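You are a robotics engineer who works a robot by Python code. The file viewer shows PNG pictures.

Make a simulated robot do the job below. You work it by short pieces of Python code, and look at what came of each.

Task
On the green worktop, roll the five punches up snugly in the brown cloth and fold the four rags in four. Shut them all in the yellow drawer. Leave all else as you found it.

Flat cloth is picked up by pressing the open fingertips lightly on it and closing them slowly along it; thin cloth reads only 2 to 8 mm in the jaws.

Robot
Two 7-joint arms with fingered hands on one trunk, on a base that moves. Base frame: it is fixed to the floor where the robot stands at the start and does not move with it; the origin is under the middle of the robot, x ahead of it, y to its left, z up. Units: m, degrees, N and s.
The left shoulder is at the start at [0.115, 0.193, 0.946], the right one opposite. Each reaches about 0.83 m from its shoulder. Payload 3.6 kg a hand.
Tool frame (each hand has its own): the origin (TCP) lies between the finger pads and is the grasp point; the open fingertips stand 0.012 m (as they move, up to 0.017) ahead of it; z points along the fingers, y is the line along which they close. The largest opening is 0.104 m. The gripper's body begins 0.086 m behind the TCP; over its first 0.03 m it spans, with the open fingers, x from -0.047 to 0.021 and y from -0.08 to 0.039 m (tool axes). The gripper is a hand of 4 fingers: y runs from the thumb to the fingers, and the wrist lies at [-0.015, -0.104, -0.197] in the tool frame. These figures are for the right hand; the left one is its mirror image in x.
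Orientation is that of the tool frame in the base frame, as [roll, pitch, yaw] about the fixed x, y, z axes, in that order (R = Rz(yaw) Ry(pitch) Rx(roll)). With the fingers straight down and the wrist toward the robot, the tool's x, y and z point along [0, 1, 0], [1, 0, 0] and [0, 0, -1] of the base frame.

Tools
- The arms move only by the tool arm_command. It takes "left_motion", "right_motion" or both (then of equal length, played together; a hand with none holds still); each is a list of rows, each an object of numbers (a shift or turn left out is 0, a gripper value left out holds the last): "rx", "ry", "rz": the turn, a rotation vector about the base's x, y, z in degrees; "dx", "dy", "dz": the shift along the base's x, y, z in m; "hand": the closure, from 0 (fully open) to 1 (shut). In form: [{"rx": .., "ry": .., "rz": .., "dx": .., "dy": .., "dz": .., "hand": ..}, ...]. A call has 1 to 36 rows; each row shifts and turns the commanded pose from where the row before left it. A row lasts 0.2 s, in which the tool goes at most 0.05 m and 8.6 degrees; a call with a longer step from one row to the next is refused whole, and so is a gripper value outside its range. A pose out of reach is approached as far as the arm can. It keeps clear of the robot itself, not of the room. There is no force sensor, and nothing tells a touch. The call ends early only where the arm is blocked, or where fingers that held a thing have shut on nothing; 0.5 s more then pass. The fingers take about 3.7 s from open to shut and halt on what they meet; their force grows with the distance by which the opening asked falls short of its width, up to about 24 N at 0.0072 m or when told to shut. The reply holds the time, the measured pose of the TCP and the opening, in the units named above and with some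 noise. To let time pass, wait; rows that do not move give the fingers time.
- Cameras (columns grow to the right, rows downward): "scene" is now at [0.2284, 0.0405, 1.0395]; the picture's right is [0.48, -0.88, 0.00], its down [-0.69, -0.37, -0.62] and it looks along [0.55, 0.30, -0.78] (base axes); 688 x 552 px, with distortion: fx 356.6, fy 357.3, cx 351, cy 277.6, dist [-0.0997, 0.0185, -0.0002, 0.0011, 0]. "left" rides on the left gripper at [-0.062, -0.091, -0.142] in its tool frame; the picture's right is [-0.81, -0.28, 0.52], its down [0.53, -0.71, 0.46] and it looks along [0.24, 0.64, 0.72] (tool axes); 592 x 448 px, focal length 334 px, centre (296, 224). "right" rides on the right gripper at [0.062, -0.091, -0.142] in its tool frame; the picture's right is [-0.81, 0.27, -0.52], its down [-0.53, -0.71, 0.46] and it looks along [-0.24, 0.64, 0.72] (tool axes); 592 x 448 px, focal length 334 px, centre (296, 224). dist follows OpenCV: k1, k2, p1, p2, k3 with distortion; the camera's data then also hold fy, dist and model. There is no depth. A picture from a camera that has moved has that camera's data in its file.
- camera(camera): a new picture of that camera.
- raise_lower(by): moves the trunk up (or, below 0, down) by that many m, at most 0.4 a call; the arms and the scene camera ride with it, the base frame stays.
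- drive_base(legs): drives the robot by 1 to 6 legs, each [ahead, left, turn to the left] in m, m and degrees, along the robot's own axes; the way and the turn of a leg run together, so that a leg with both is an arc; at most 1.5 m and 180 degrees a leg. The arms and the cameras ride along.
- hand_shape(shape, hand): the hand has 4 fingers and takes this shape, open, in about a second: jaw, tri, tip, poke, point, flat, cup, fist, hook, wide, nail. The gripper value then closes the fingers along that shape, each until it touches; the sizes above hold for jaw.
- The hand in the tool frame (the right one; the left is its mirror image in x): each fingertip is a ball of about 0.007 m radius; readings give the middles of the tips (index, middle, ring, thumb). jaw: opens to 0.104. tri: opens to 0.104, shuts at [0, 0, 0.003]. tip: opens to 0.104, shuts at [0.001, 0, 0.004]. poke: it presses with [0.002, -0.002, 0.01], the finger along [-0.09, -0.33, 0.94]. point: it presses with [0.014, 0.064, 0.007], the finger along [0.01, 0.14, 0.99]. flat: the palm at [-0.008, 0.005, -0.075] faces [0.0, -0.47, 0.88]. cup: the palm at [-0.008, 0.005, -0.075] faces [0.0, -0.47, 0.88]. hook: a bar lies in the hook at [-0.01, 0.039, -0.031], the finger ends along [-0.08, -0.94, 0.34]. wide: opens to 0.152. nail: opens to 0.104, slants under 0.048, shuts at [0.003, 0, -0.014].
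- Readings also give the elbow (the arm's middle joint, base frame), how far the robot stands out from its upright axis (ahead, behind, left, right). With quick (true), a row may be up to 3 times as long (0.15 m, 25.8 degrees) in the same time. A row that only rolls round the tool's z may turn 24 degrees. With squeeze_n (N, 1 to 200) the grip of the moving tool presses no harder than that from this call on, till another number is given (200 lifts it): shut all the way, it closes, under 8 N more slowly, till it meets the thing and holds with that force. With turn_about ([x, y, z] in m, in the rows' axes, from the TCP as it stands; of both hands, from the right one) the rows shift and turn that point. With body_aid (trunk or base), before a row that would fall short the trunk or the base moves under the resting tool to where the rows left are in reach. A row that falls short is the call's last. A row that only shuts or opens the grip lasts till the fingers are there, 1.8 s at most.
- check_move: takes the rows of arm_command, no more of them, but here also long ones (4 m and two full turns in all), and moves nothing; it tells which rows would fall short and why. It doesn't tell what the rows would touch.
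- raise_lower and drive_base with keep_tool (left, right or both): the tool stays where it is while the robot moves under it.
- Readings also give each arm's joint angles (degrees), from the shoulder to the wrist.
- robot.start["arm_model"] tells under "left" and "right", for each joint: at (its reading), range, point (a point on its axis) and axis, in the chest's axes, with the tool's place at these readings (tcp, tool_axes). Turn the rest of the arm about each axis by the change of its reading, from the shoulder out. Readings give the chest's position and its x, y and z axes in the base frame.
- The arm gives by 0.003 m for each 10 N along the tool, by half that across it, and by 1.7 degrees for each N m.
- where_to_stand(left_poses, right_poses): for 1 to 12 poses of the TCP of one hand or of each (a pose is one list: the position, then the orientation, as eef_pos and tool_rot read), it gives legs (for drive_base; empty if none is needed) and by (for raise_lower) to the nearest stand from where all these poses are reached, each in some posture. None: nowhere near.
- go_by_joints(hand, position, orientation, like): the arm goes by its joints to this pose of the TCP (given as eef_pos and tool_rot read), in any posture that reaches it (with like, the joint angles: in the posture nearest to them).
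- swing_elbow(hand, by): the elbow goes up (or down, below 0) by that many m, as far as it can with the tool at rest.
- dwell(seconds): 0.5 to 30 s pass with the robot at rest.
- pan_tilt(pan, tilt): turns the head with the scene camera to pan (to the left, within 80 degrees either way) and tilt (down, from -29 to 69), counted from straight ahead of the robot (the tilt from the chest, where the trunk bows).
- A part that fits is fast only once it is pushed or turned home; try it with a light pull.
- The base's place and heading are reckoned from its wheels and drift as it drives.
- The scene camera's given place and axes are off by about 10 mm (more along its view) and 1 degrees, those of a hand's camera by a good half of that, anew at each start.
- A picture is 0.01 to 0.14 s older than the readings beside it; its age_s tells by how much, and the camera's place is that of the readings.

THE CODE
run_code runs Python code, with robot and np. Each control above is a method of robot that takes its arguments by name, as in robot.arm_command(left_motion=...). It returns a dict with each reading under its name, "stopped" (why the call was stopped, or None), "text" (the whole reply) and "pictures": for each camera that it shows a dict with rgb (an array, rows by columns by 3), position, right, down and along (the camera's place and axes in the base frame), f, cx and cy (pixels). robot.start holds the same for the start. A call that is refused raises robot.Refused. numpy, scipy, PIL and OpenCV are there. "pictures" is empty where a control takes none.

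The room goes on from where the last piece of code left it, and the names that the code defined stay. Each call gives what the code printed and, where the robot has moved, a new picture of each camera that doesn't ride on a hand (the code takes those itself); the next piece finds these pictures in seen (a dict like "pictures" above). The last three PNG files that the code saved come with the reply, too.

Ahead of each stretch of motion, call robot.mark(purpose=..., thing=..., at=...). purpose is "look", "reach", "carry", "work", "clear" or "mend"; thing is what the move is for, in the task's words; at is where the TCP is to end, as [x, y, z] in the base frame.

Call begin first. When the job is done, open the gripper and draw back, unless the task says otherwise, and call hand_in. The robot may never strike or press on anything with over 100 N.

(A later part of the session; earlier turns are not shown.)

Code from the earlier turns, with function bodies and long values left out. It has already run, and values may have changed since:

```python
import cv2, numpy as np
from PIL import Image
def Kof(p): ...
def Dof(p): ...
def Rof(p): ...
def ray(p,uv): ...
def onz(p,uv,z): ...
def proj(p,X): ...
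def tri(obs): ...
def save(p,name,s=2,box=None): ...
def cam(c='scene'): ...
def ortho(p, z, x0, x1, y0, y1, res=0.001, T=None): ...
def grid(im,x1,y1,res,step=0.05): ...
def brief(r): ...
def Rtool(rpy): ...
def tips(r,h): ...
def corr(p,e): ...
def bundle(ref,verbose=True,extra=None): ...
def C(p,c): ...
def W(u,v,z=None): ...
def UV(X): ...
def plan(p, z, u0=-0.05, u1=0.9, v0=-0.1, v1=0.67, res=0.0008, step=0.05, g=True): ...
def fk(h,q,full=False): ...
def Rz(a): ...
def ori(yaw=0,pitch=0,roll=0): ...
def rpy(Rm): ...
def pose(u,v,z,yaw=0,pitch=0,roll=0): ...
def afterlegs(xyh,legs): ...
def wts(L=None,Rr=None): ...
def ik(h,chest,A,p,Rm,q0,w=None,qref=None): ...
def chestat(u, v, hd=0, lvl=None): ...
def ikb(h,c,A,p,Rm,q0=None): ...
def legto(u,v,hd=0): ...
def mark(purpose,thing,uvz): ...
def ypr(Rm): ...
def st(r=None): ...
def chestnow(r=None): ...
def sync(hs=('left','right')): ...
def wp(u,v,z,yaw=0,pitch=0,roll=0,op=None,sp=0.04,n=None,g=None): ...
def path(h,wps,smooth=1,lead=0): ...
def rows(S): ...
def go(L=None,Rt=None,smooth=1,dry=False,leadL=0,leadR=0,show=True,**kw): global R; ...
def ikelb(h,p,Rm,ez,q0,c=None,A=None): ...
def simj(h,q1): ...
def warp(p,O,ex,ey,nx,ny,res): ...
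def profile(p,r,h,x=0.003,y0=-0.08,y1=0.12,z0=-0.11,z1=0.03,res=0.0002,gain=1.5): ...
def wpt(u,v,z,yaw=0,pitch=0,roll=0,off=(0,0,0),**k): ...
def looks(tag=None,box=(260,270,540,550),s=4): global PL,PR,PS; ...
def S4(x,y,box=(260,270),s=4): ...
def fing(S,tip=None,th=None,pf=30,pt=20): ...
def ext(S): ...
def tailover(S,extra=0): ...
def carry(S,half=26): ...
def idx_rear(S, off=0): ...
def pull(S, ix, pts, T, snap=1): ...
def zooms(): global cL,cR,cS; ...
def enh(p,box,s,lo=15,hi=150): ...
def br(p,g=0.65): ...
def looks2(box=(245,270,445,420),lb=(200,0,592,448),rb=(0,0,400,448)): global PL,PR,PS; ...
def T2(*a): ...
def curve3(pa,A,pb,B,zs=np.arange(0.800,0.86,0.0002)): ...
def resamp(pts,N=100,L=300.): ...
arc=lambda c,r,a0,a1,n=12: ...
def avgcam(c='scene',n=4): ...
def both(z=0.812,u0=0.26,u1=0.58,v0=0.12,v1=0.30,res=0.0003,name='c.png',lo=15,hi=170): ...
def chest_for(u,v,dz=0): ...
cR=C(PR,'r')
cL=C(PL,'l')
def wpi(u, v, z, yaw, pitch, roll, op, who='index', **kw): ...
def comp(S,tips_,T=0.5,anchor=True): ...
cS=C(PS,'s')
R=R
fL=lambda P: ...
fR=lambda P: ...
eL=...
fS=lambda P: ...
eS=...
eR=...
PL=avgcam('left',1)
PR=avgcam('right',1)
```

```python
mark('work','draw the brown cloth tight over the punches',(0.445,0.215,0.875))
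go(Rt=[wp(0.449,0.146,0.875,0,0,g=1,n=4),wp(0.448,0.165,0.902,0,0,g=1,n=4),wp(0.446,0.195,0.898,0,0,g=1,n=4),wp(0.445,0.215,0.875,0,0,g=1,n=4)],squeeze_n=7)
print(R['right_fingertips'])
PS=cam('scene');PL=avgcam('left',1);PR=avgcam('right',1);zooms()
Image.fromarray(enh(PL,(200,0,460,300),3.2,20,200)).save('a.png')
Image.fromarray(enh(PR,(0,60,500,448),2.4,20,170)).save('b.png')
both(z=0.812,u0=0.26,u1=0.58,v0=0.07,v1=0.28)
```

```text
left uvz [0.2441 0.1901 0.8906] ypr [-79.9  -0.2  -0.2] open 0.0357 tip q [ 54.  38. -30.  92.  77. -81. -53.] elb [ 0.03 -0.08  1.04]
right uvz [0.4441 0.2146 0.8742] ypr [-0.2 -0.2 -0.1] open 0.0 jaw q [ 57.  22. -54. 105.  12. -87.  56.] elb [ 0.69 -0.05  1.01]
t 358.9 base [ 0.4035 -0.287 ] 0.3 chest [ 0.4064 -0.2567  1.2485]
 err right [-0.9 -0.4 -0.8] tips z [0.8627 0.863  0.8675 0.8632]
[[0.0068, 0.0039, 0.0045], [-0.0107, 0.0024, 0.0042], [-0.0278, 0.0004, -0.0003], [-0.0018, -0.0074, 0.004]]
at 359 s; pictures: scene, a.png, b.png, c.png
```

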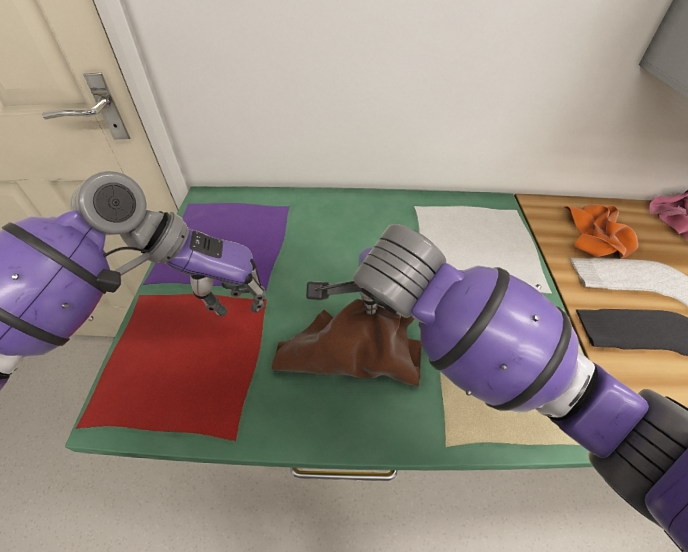

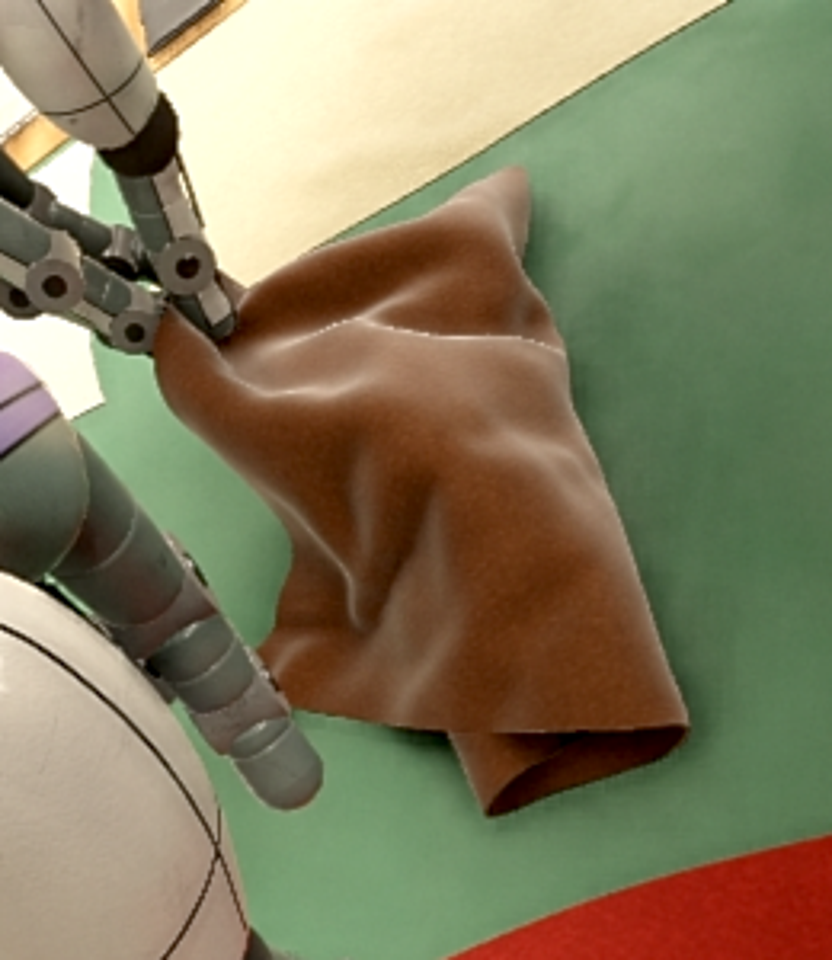

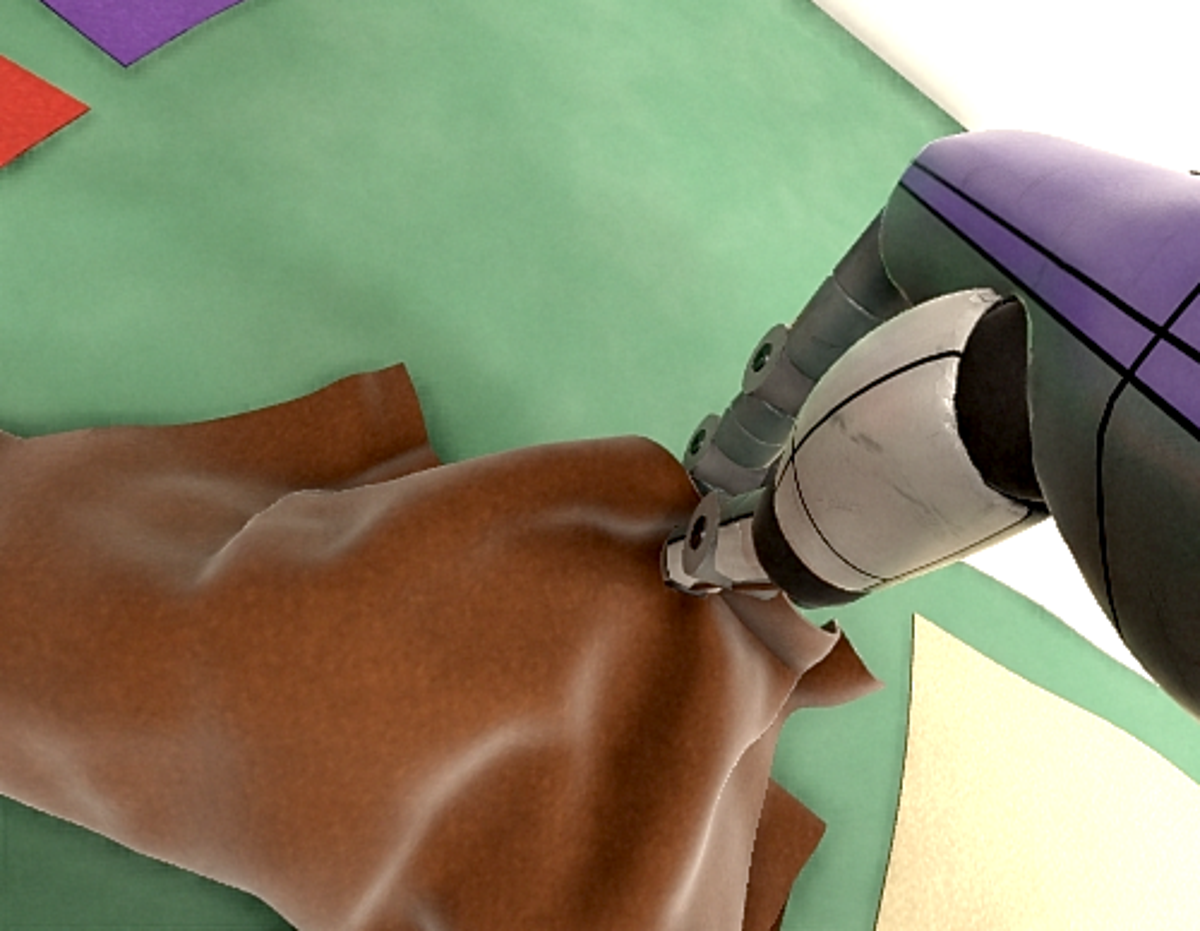

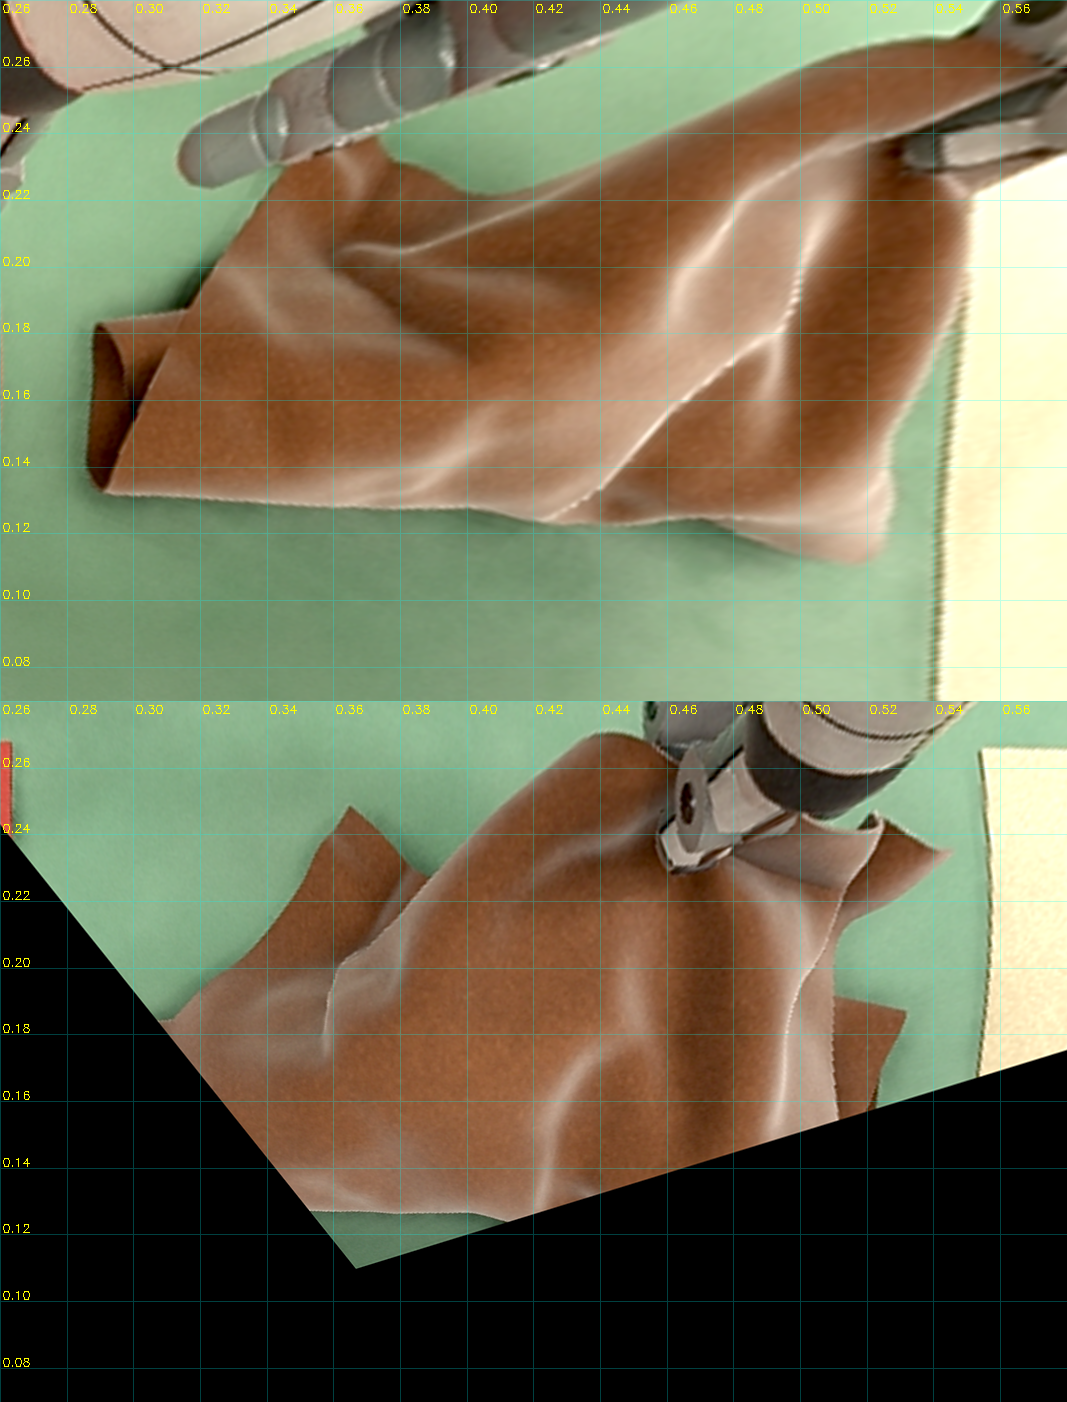

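```python
go(Rt=[wp(0.443,0.233,0.858,0,0,g=1,n=3),wp(0.442,0.246,0.840,0,0,g=1,n=4)],squeeze_n=7)
print(R['right_fingertips'])
PS=cam('scene');PL=avgcam('left',1);PR=avgcam('right',1);zooms()
Image.fromarray(enh(PL,(180,0,440,300),3.2,20,200)).save('a.png')
Image.fromarray(enh(PS,(260,285,440,400),7,10,170)).save('b.png')
both(z=0.812,u0=0.26,u1=0.58,v0=0.09,v1=0.30)
```

```text
left uvz [0.2441 0.1901 0.8906] ypr [-79.9  -0.2  -0.2] open 0.0357 tip q [ 54.  38. -30.  92.  77. -81. -53.] elb [ 0.03 -0.08  1.04]
right uvz [0.4406 0.246  0.8398] ypr [-0.2 -0.1 -0.1] open 0.0 jaw q [ 58.  19. -56.  93.  11. -78.  55.] elb [ 0.68 -0.04  1.01]
t 360.9 base [ 0.4035 -0.287 ] 0.3 chest [ 0.4063 -0.2568  1.2488]
 err right [-1.4 -0.  -0.2] tips z [0.8283 0.8286 0.8331 0.8288]
[[0.0068, 0.0039, 0.0045], [-0.0107, 0.0024, 0.0042], [-0.0278, 0.0004, -0.0003], [-0.0018, -0.0074, 0.004]]
at 363 s; pictures: scene, a.png, b.png, c.png
```

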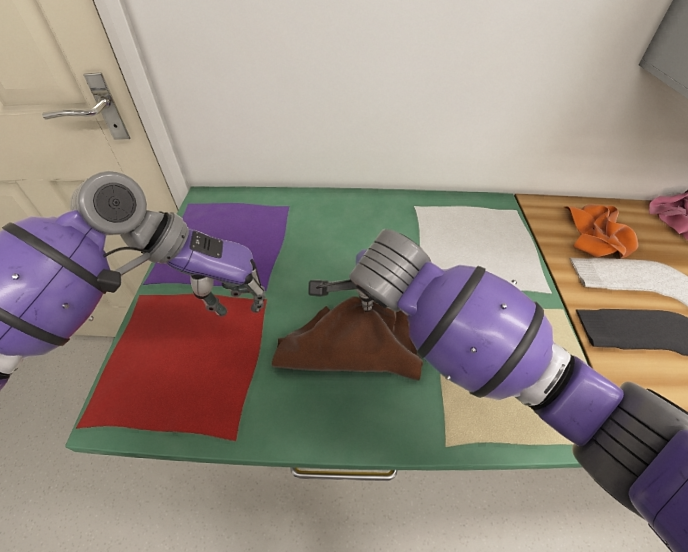

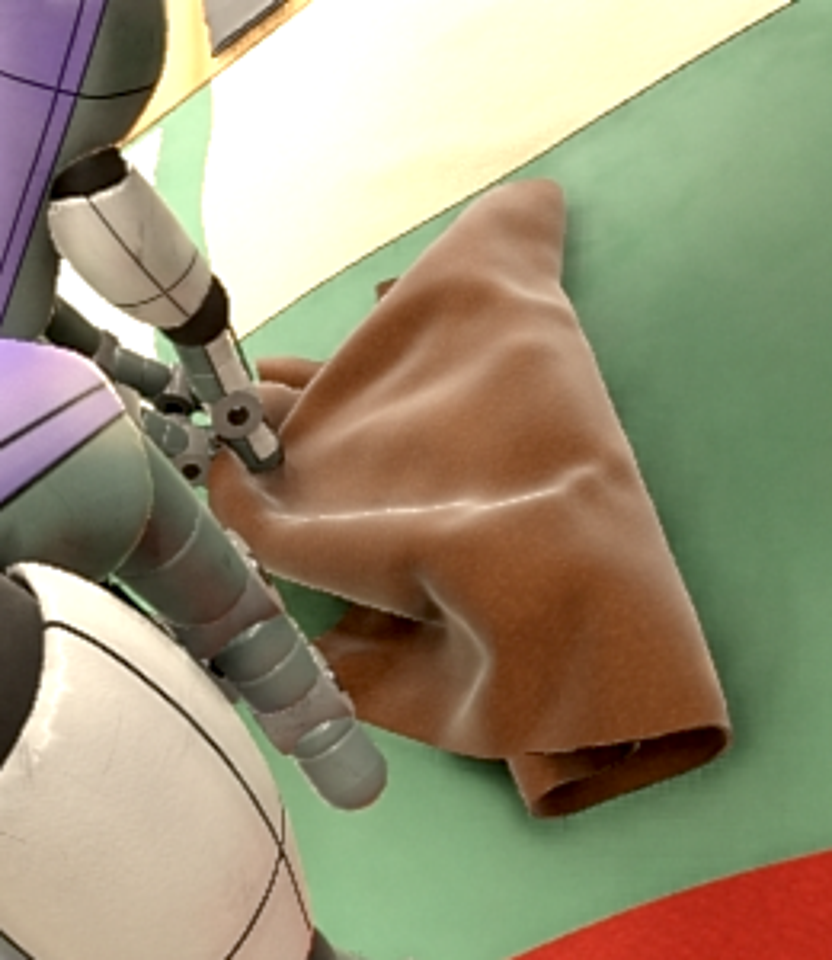

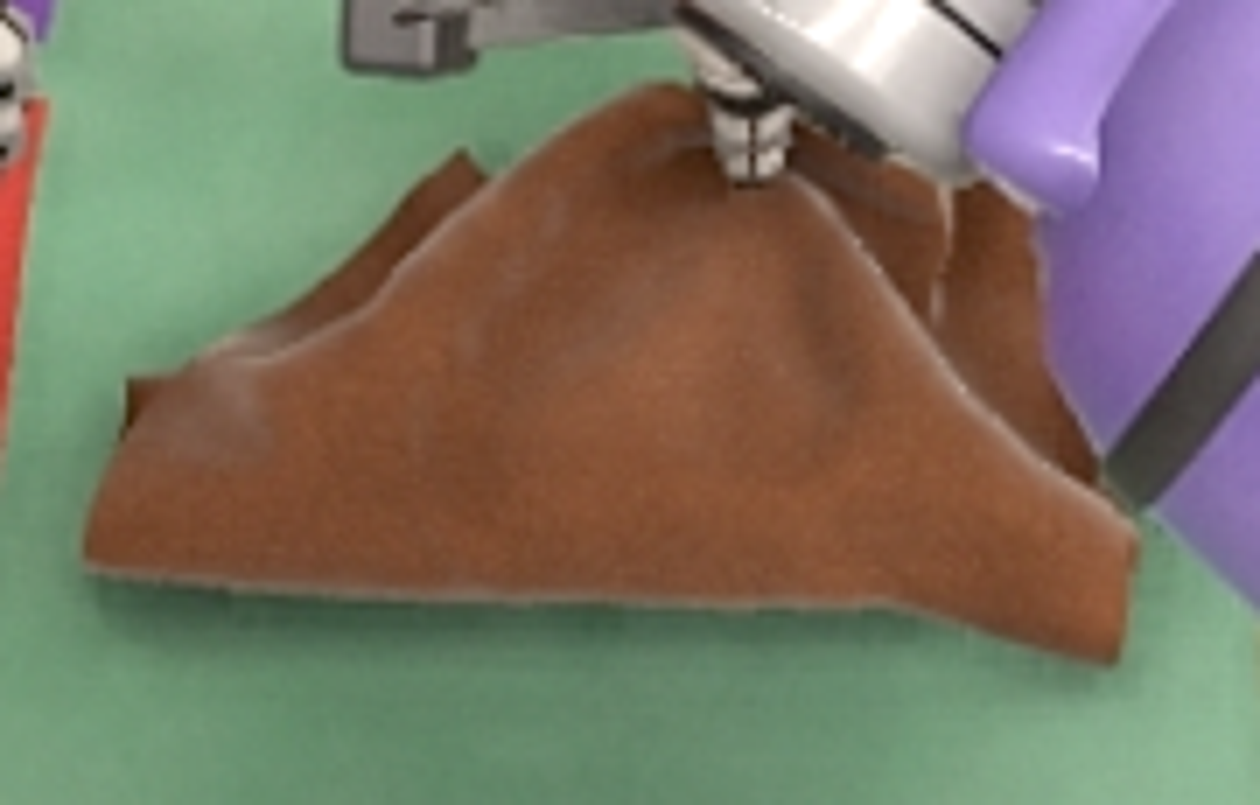

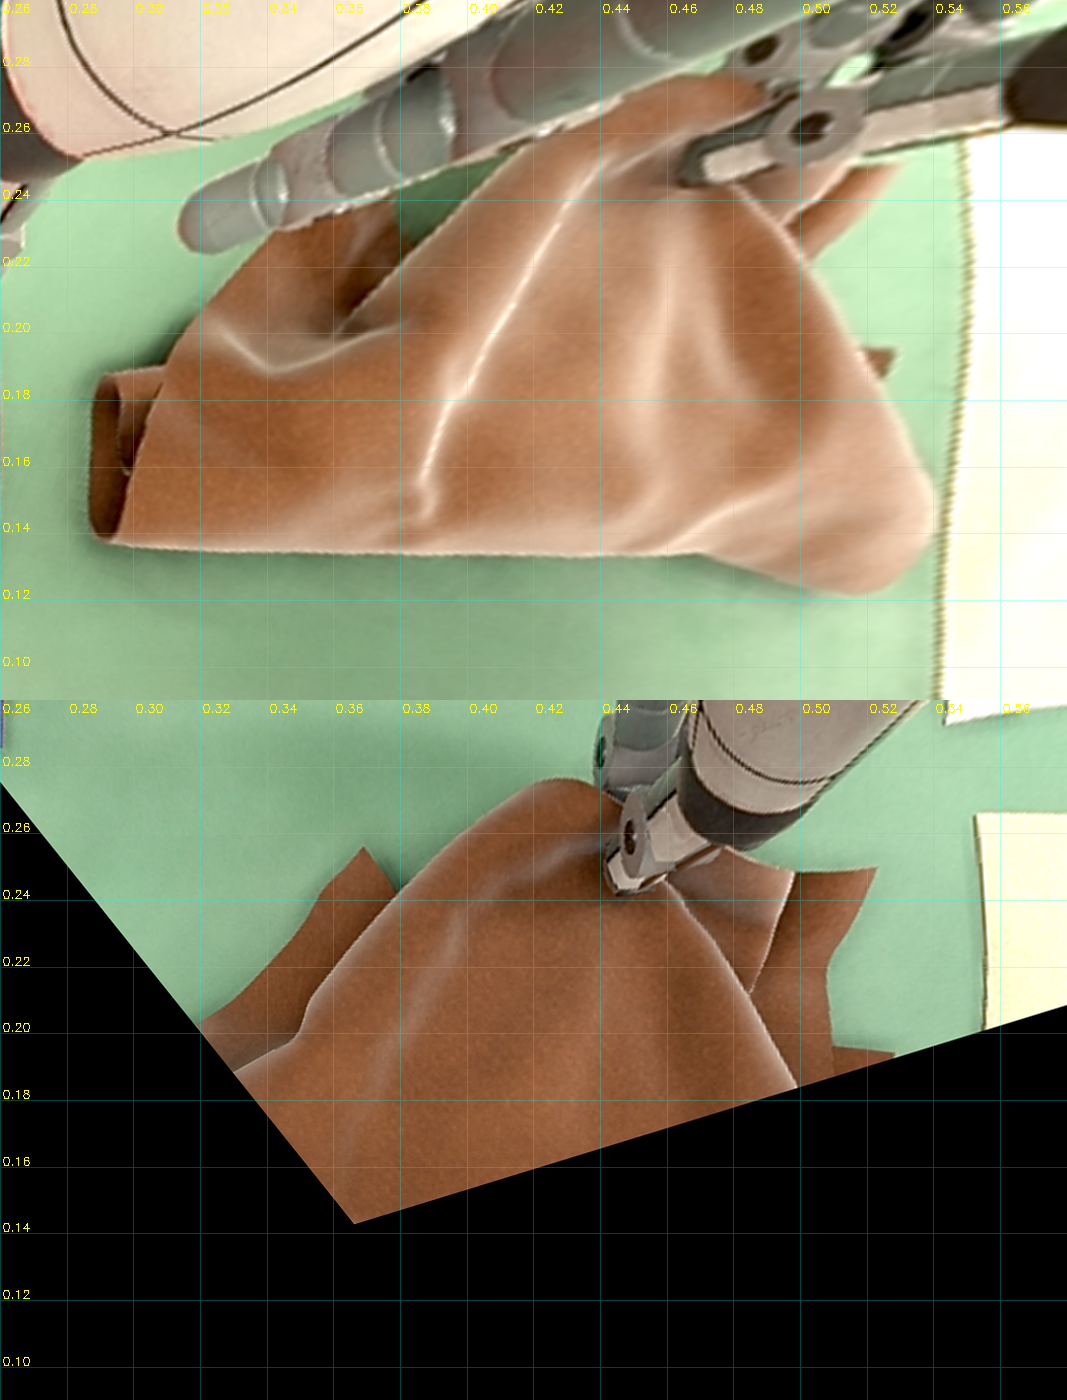

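```python
mark('work','draw the brown cloth tight over the punches',(0.454,0.252,0.822))
go(Rt=[wp(0.454,0.252,0.822,0,0,g=1,n=6)],L=[wpi(0.358,0.243,0.845,-80,-10,0,0.036,n=6)],squeeze_n=7)
PS=cam('scene');PL=avgcam('left',1);PR=avgcam('right',1);zooms()
save(np.hstack([br(PL)['rgb'],br(PR)['rgb']]),'a.png',1.6)
both(z=0.805,u0=0.26,u1=0.58,v0=0.10,v1=0.30)
```

```text
left uvz [0.3336 0.2396 0.8535] ypr [-80.  -10.1  -0. ] open 0.0357 tip q [ 66.  20. -43.  74.  62. -80. -48.] elb [ 0.13 -0.01  1.04]
right uvz [0.4528 0.2519 0.821 ] ypr [-0.3 -0.2 -0.1] open 0.0 jaw q [ 57.  20. -56.  90.  11. -74.  55.] elb [ 0.68 -0.05  1.01]
t 365.9 base [ 0.4035 -0.287 ] 0.3 chest [ 0.4064 -0.2568  1.2487]
 err left [-0.7  0.8  0.7] tips z [0.8375 0.8932 0.902  0.8478]
 err right [-1.2 -0.1 -1. ] tips z [0.8095 0.8098 0.8143 0.81  ]
at 366 s; pictures: scene, a.png, c.png
```

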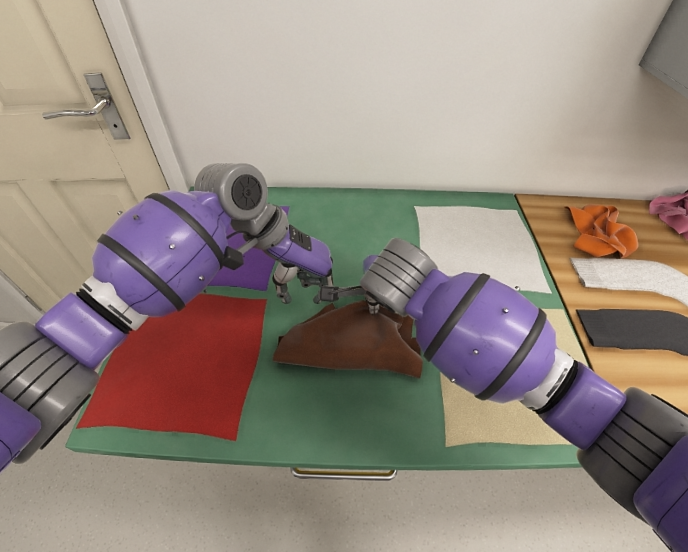

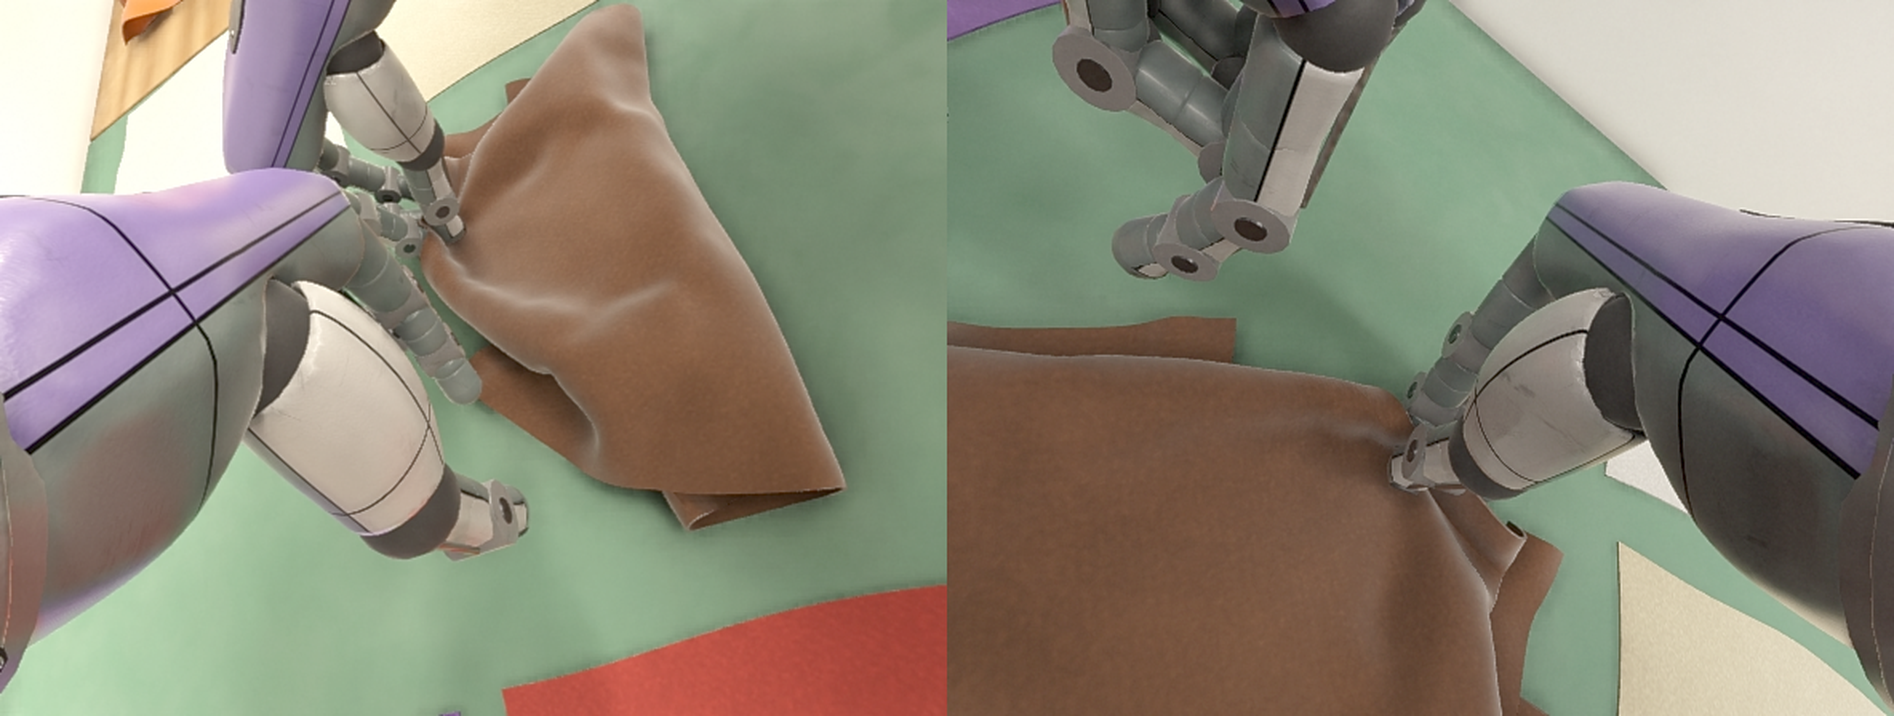

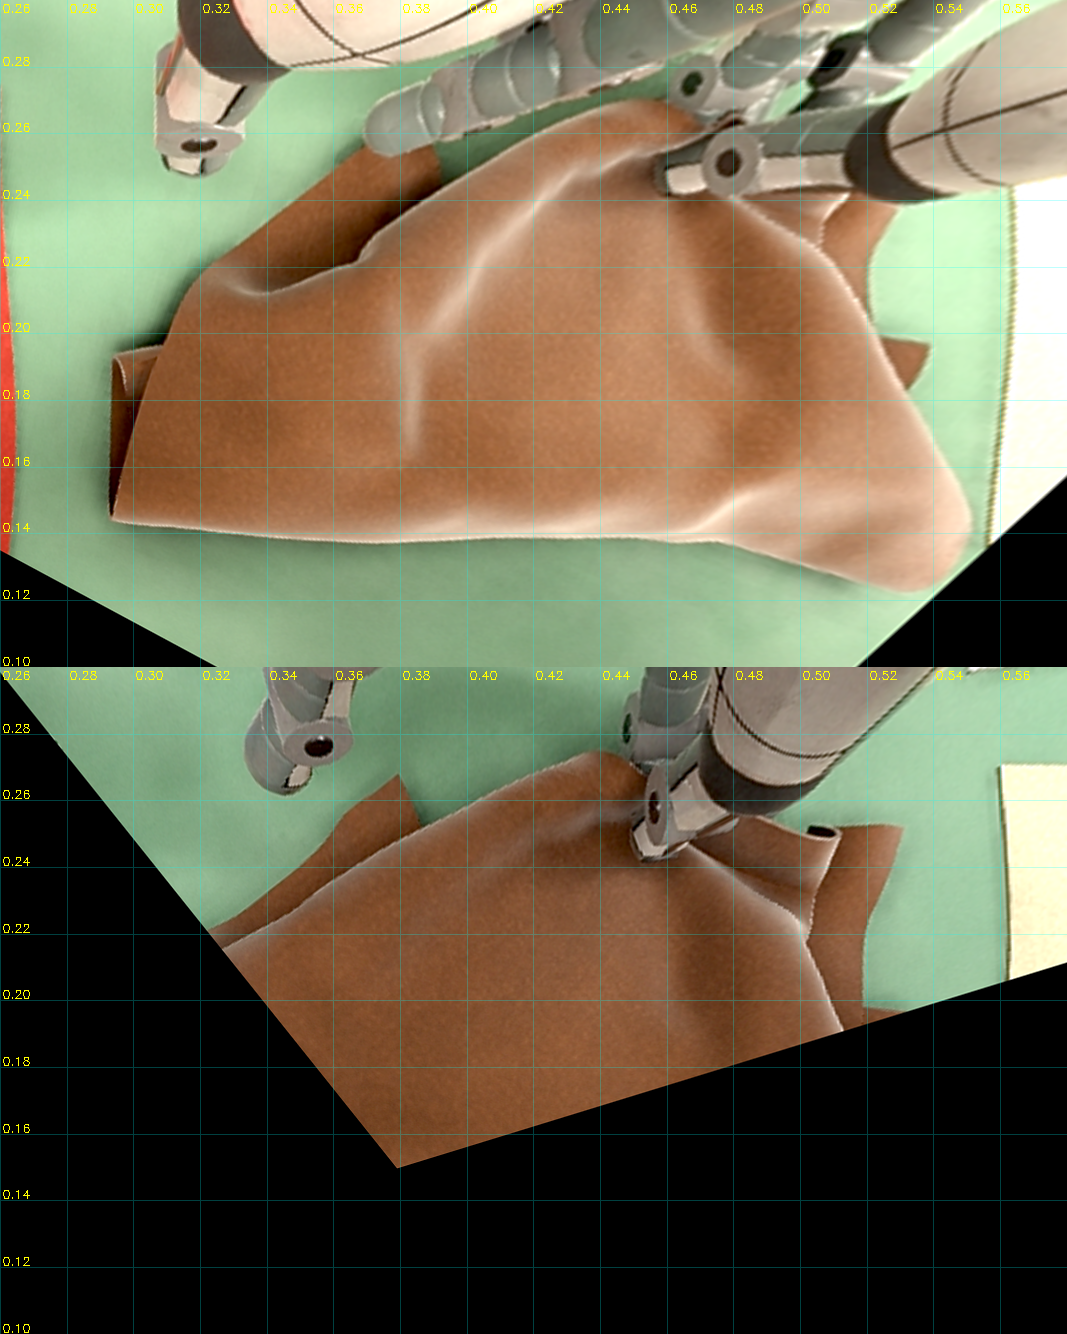

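```python
mark('work','smooth the tail of the brown cloth',(0.295,0.265,0.817))
go(L=[wpi(0.3715,0.253,0.822,-76,-10,0,0.036,n=3),wpi(0.3725,0.2535,0.8085,-76,-10,0,0.036,n=3),wpi(0.3725,0.2535,0.8083,-76,-10,0,0.036,n=1)],show=True)
go(L=[wpi(0.346,0.268,0.8083,-74,-10,0,0.036,n=4),wpi(0.318,0.273,0.8083,-72,-10,0,0.036,n=4)])
PS=cam('scene');PL=avgcam('left',1);PR=avgcam('right',1);zooms()
save(np.hstack([br(PL)['rgb'],br(PR)['rgb']]),'a.png',1.6)
both(z=0.805,u0=0.26,u1=0.58,v0=0.10,v1=0.32)
```

```text
left uvz [0.3489 0.2478 0.8169] ypr [-76.3 -10.   -0. ] open 0.0354 tip q [ 65.  16. -44.  67.  58. -74. -48.] elb [ 0.15 -0.01  1.04]
right uvz [0.4524 0.2518 0.8214] ypr [-0.2 -0.1 -0.2] open 0.0 jaw q [ 57.  20. -56.  90.  11. -74.  55.] elb [ 0.68 -0.05  1.01]
t 368.0 base [ 0.4035 -0.287 ] 0.3 chest [ 0.4064 -0.257   1.2488]
 err left [-0.3  0.1  0.8] tips z [0.8017 0.8566 0.8654 0.8112]
left uvz [0.2939 0.2662 0.8171] ypr [-72.1  -9.8  -0. ] open 0.0351 tip q [ 65.  20. -41.  63.  61. -74. -51.] elb [ 0.13 -0.01  1.04]
right uvz [0.4524 0.2518 0.8214] ypr [-0.2 -0.1 -0.2] open 0.0 jaw q [ 57.  20. -56.  90.  11. -74.  55.] elb [ 0.68 -0.05  1.01]
t 370.1 base [ 0.4035 -0.287 ] 0.3 chest [ 0.4063 -0.2569  1.2488]
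 err left [-1.3  0.6  1. ] tips z [0.8021 0.8568 0.8656 0.8113]
at 370 s; pictures: scene, a.png, c.png
```

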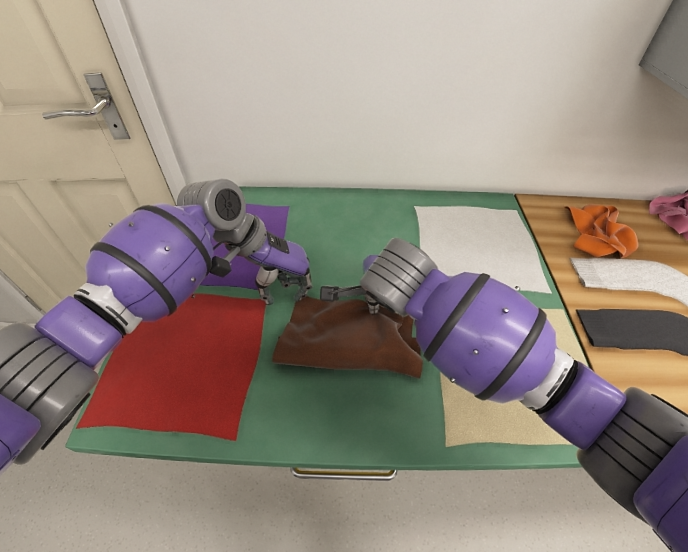

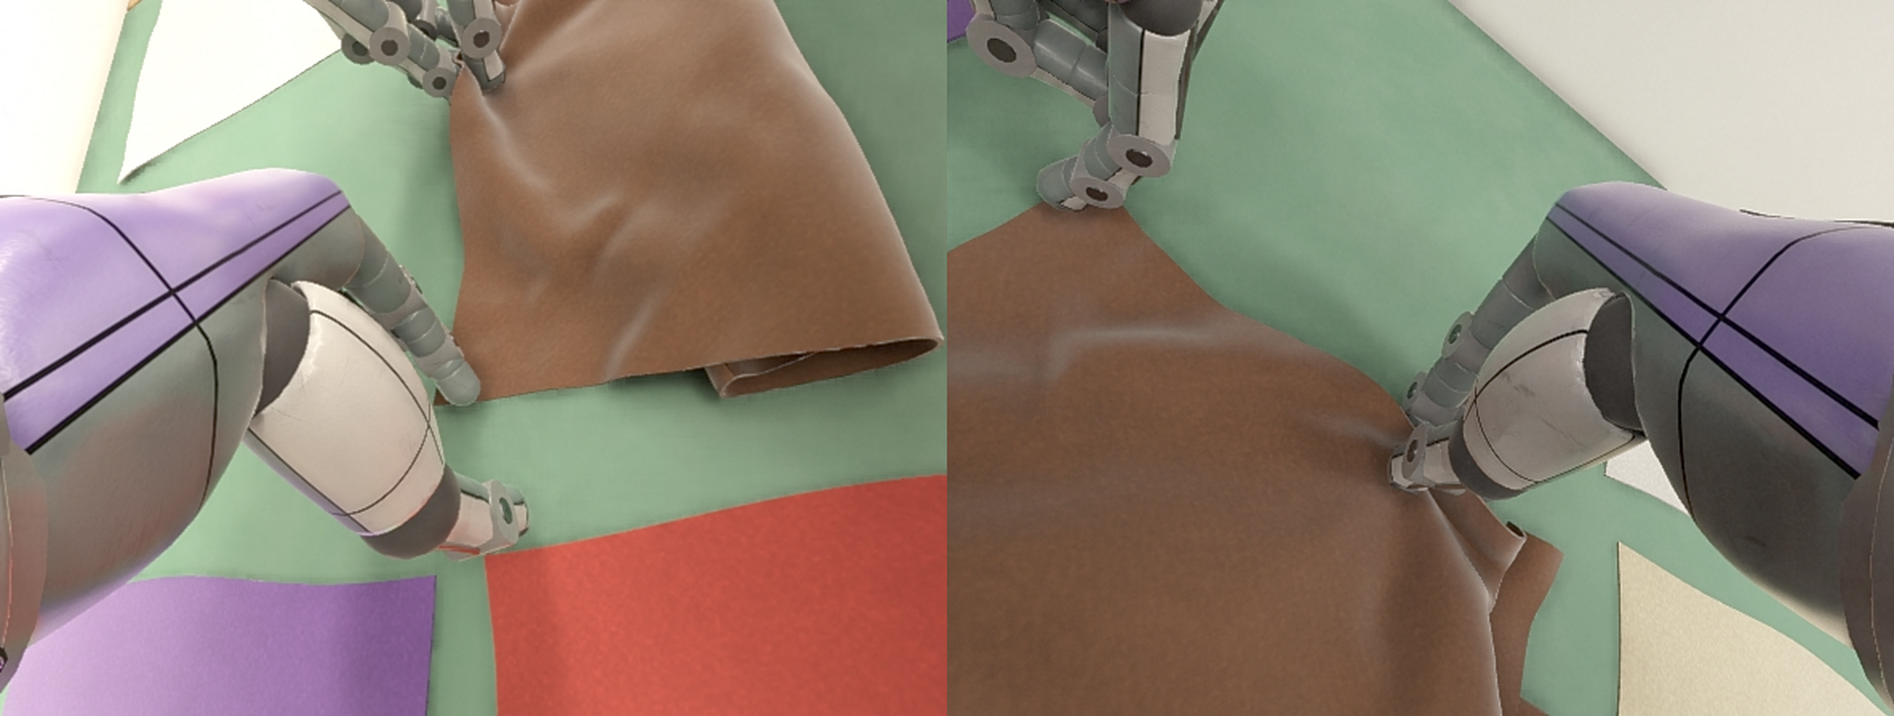

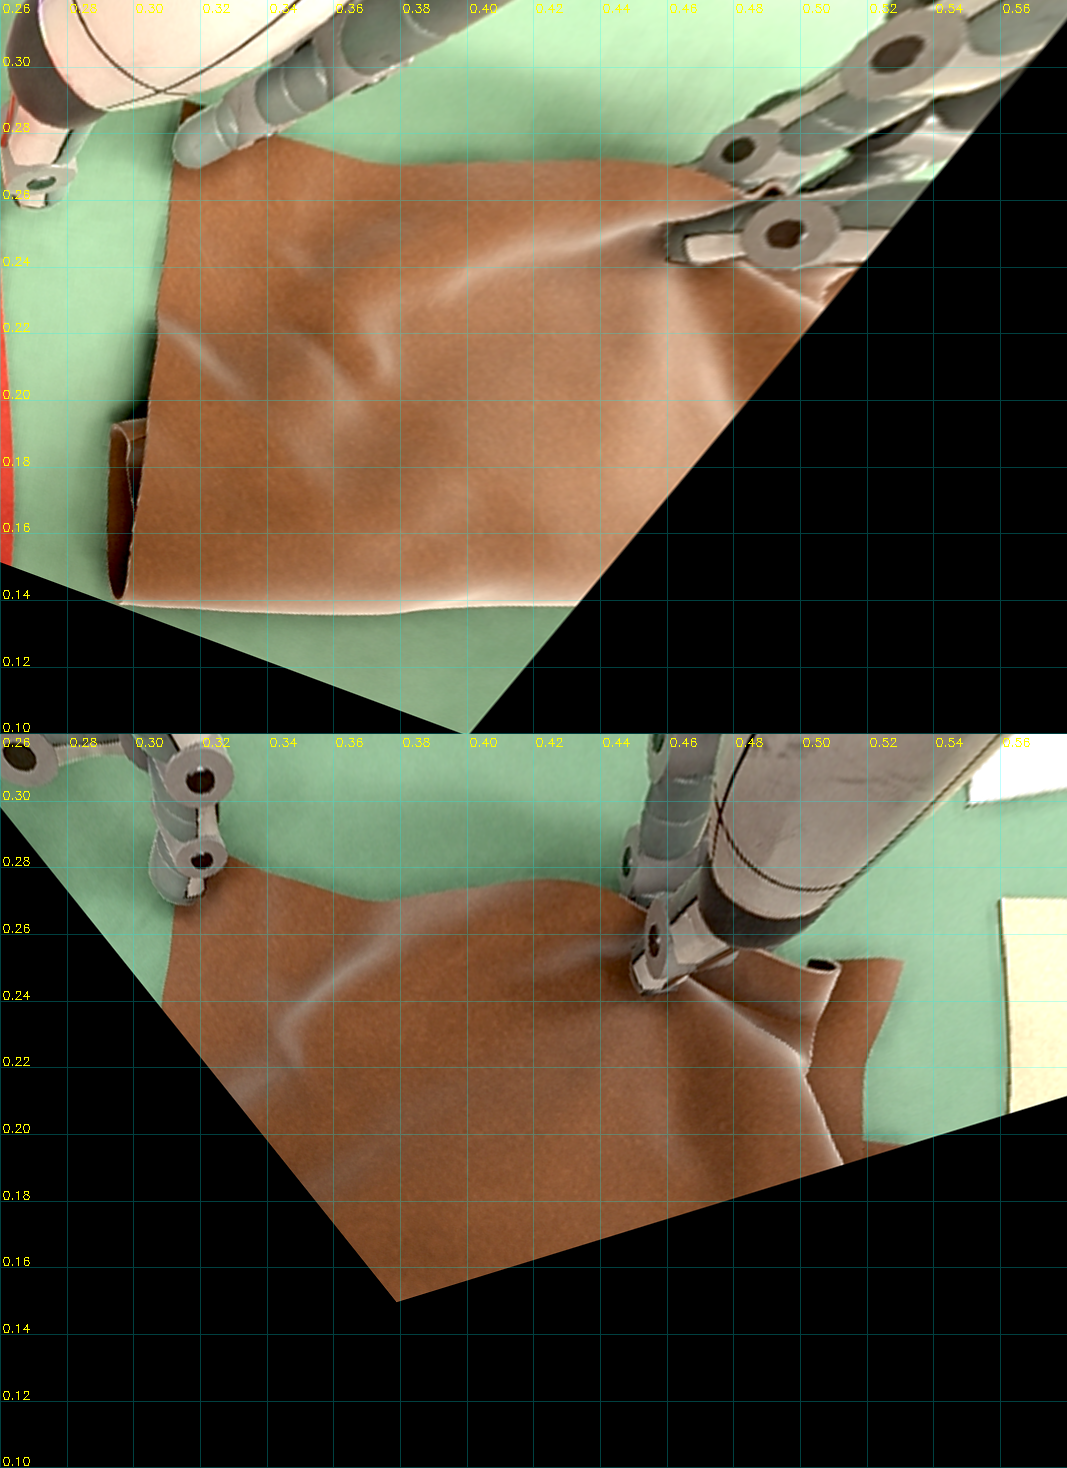

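```python
mark('clear','brown cloth',(0.52,0.222,0.85))
go(Rt=[wp(0.454,0.250,0.822,0,0,op=0.022,n=4),wp(0.454,0.249,0.823,0,0,op=0.024,n=1),wp(0.462,0.245,0.852,0,-3,op=0.026,n=3),wp(0.522,0.222,0.856,0,-8,op=0.026,n=4)])
PS=cam('scene');PL=avgcam('left',2);PR=avgcam('right',2);zooms()
save(np.hstack([br(PL)['rgb'],br(PR)['rgb']]),'a.png',1.6)
both(z=0.805,u0=0.26,u1=0.58,v0=0.10,v1=0.32)
Image.fromarray(enh(PS,(260,275,440,390),7,10,170)).save('b.png')
```

```text
left uvz [0.2945 0.266  0.8172] ypr [-72.1  -9.8  -0. ] open 0.0345 tip q [ 65.  20. -41.  64.  61. -74. -51.] elb [ 0.13 -0.01  1.04]
right uvz [0.52   0.2212 0.8558] ypr [-0.3 -7.8 -0.3] open 0.027 jaw q [ 57.  31. -50. 102.  25. -82.  49.] elb [ 0.74 -0.06  1.03]
t 374.2 base [ 0.4035 -0.287 ] 0.3 chest [ 0.4064 -0.2568  1.2483]
 err right [-2.  -0.8 -0.2] tips z [0.8421 0.8422 0.8462 0.8489]
at 374 s; pictures: scene, a.png, c.png, b.png
```

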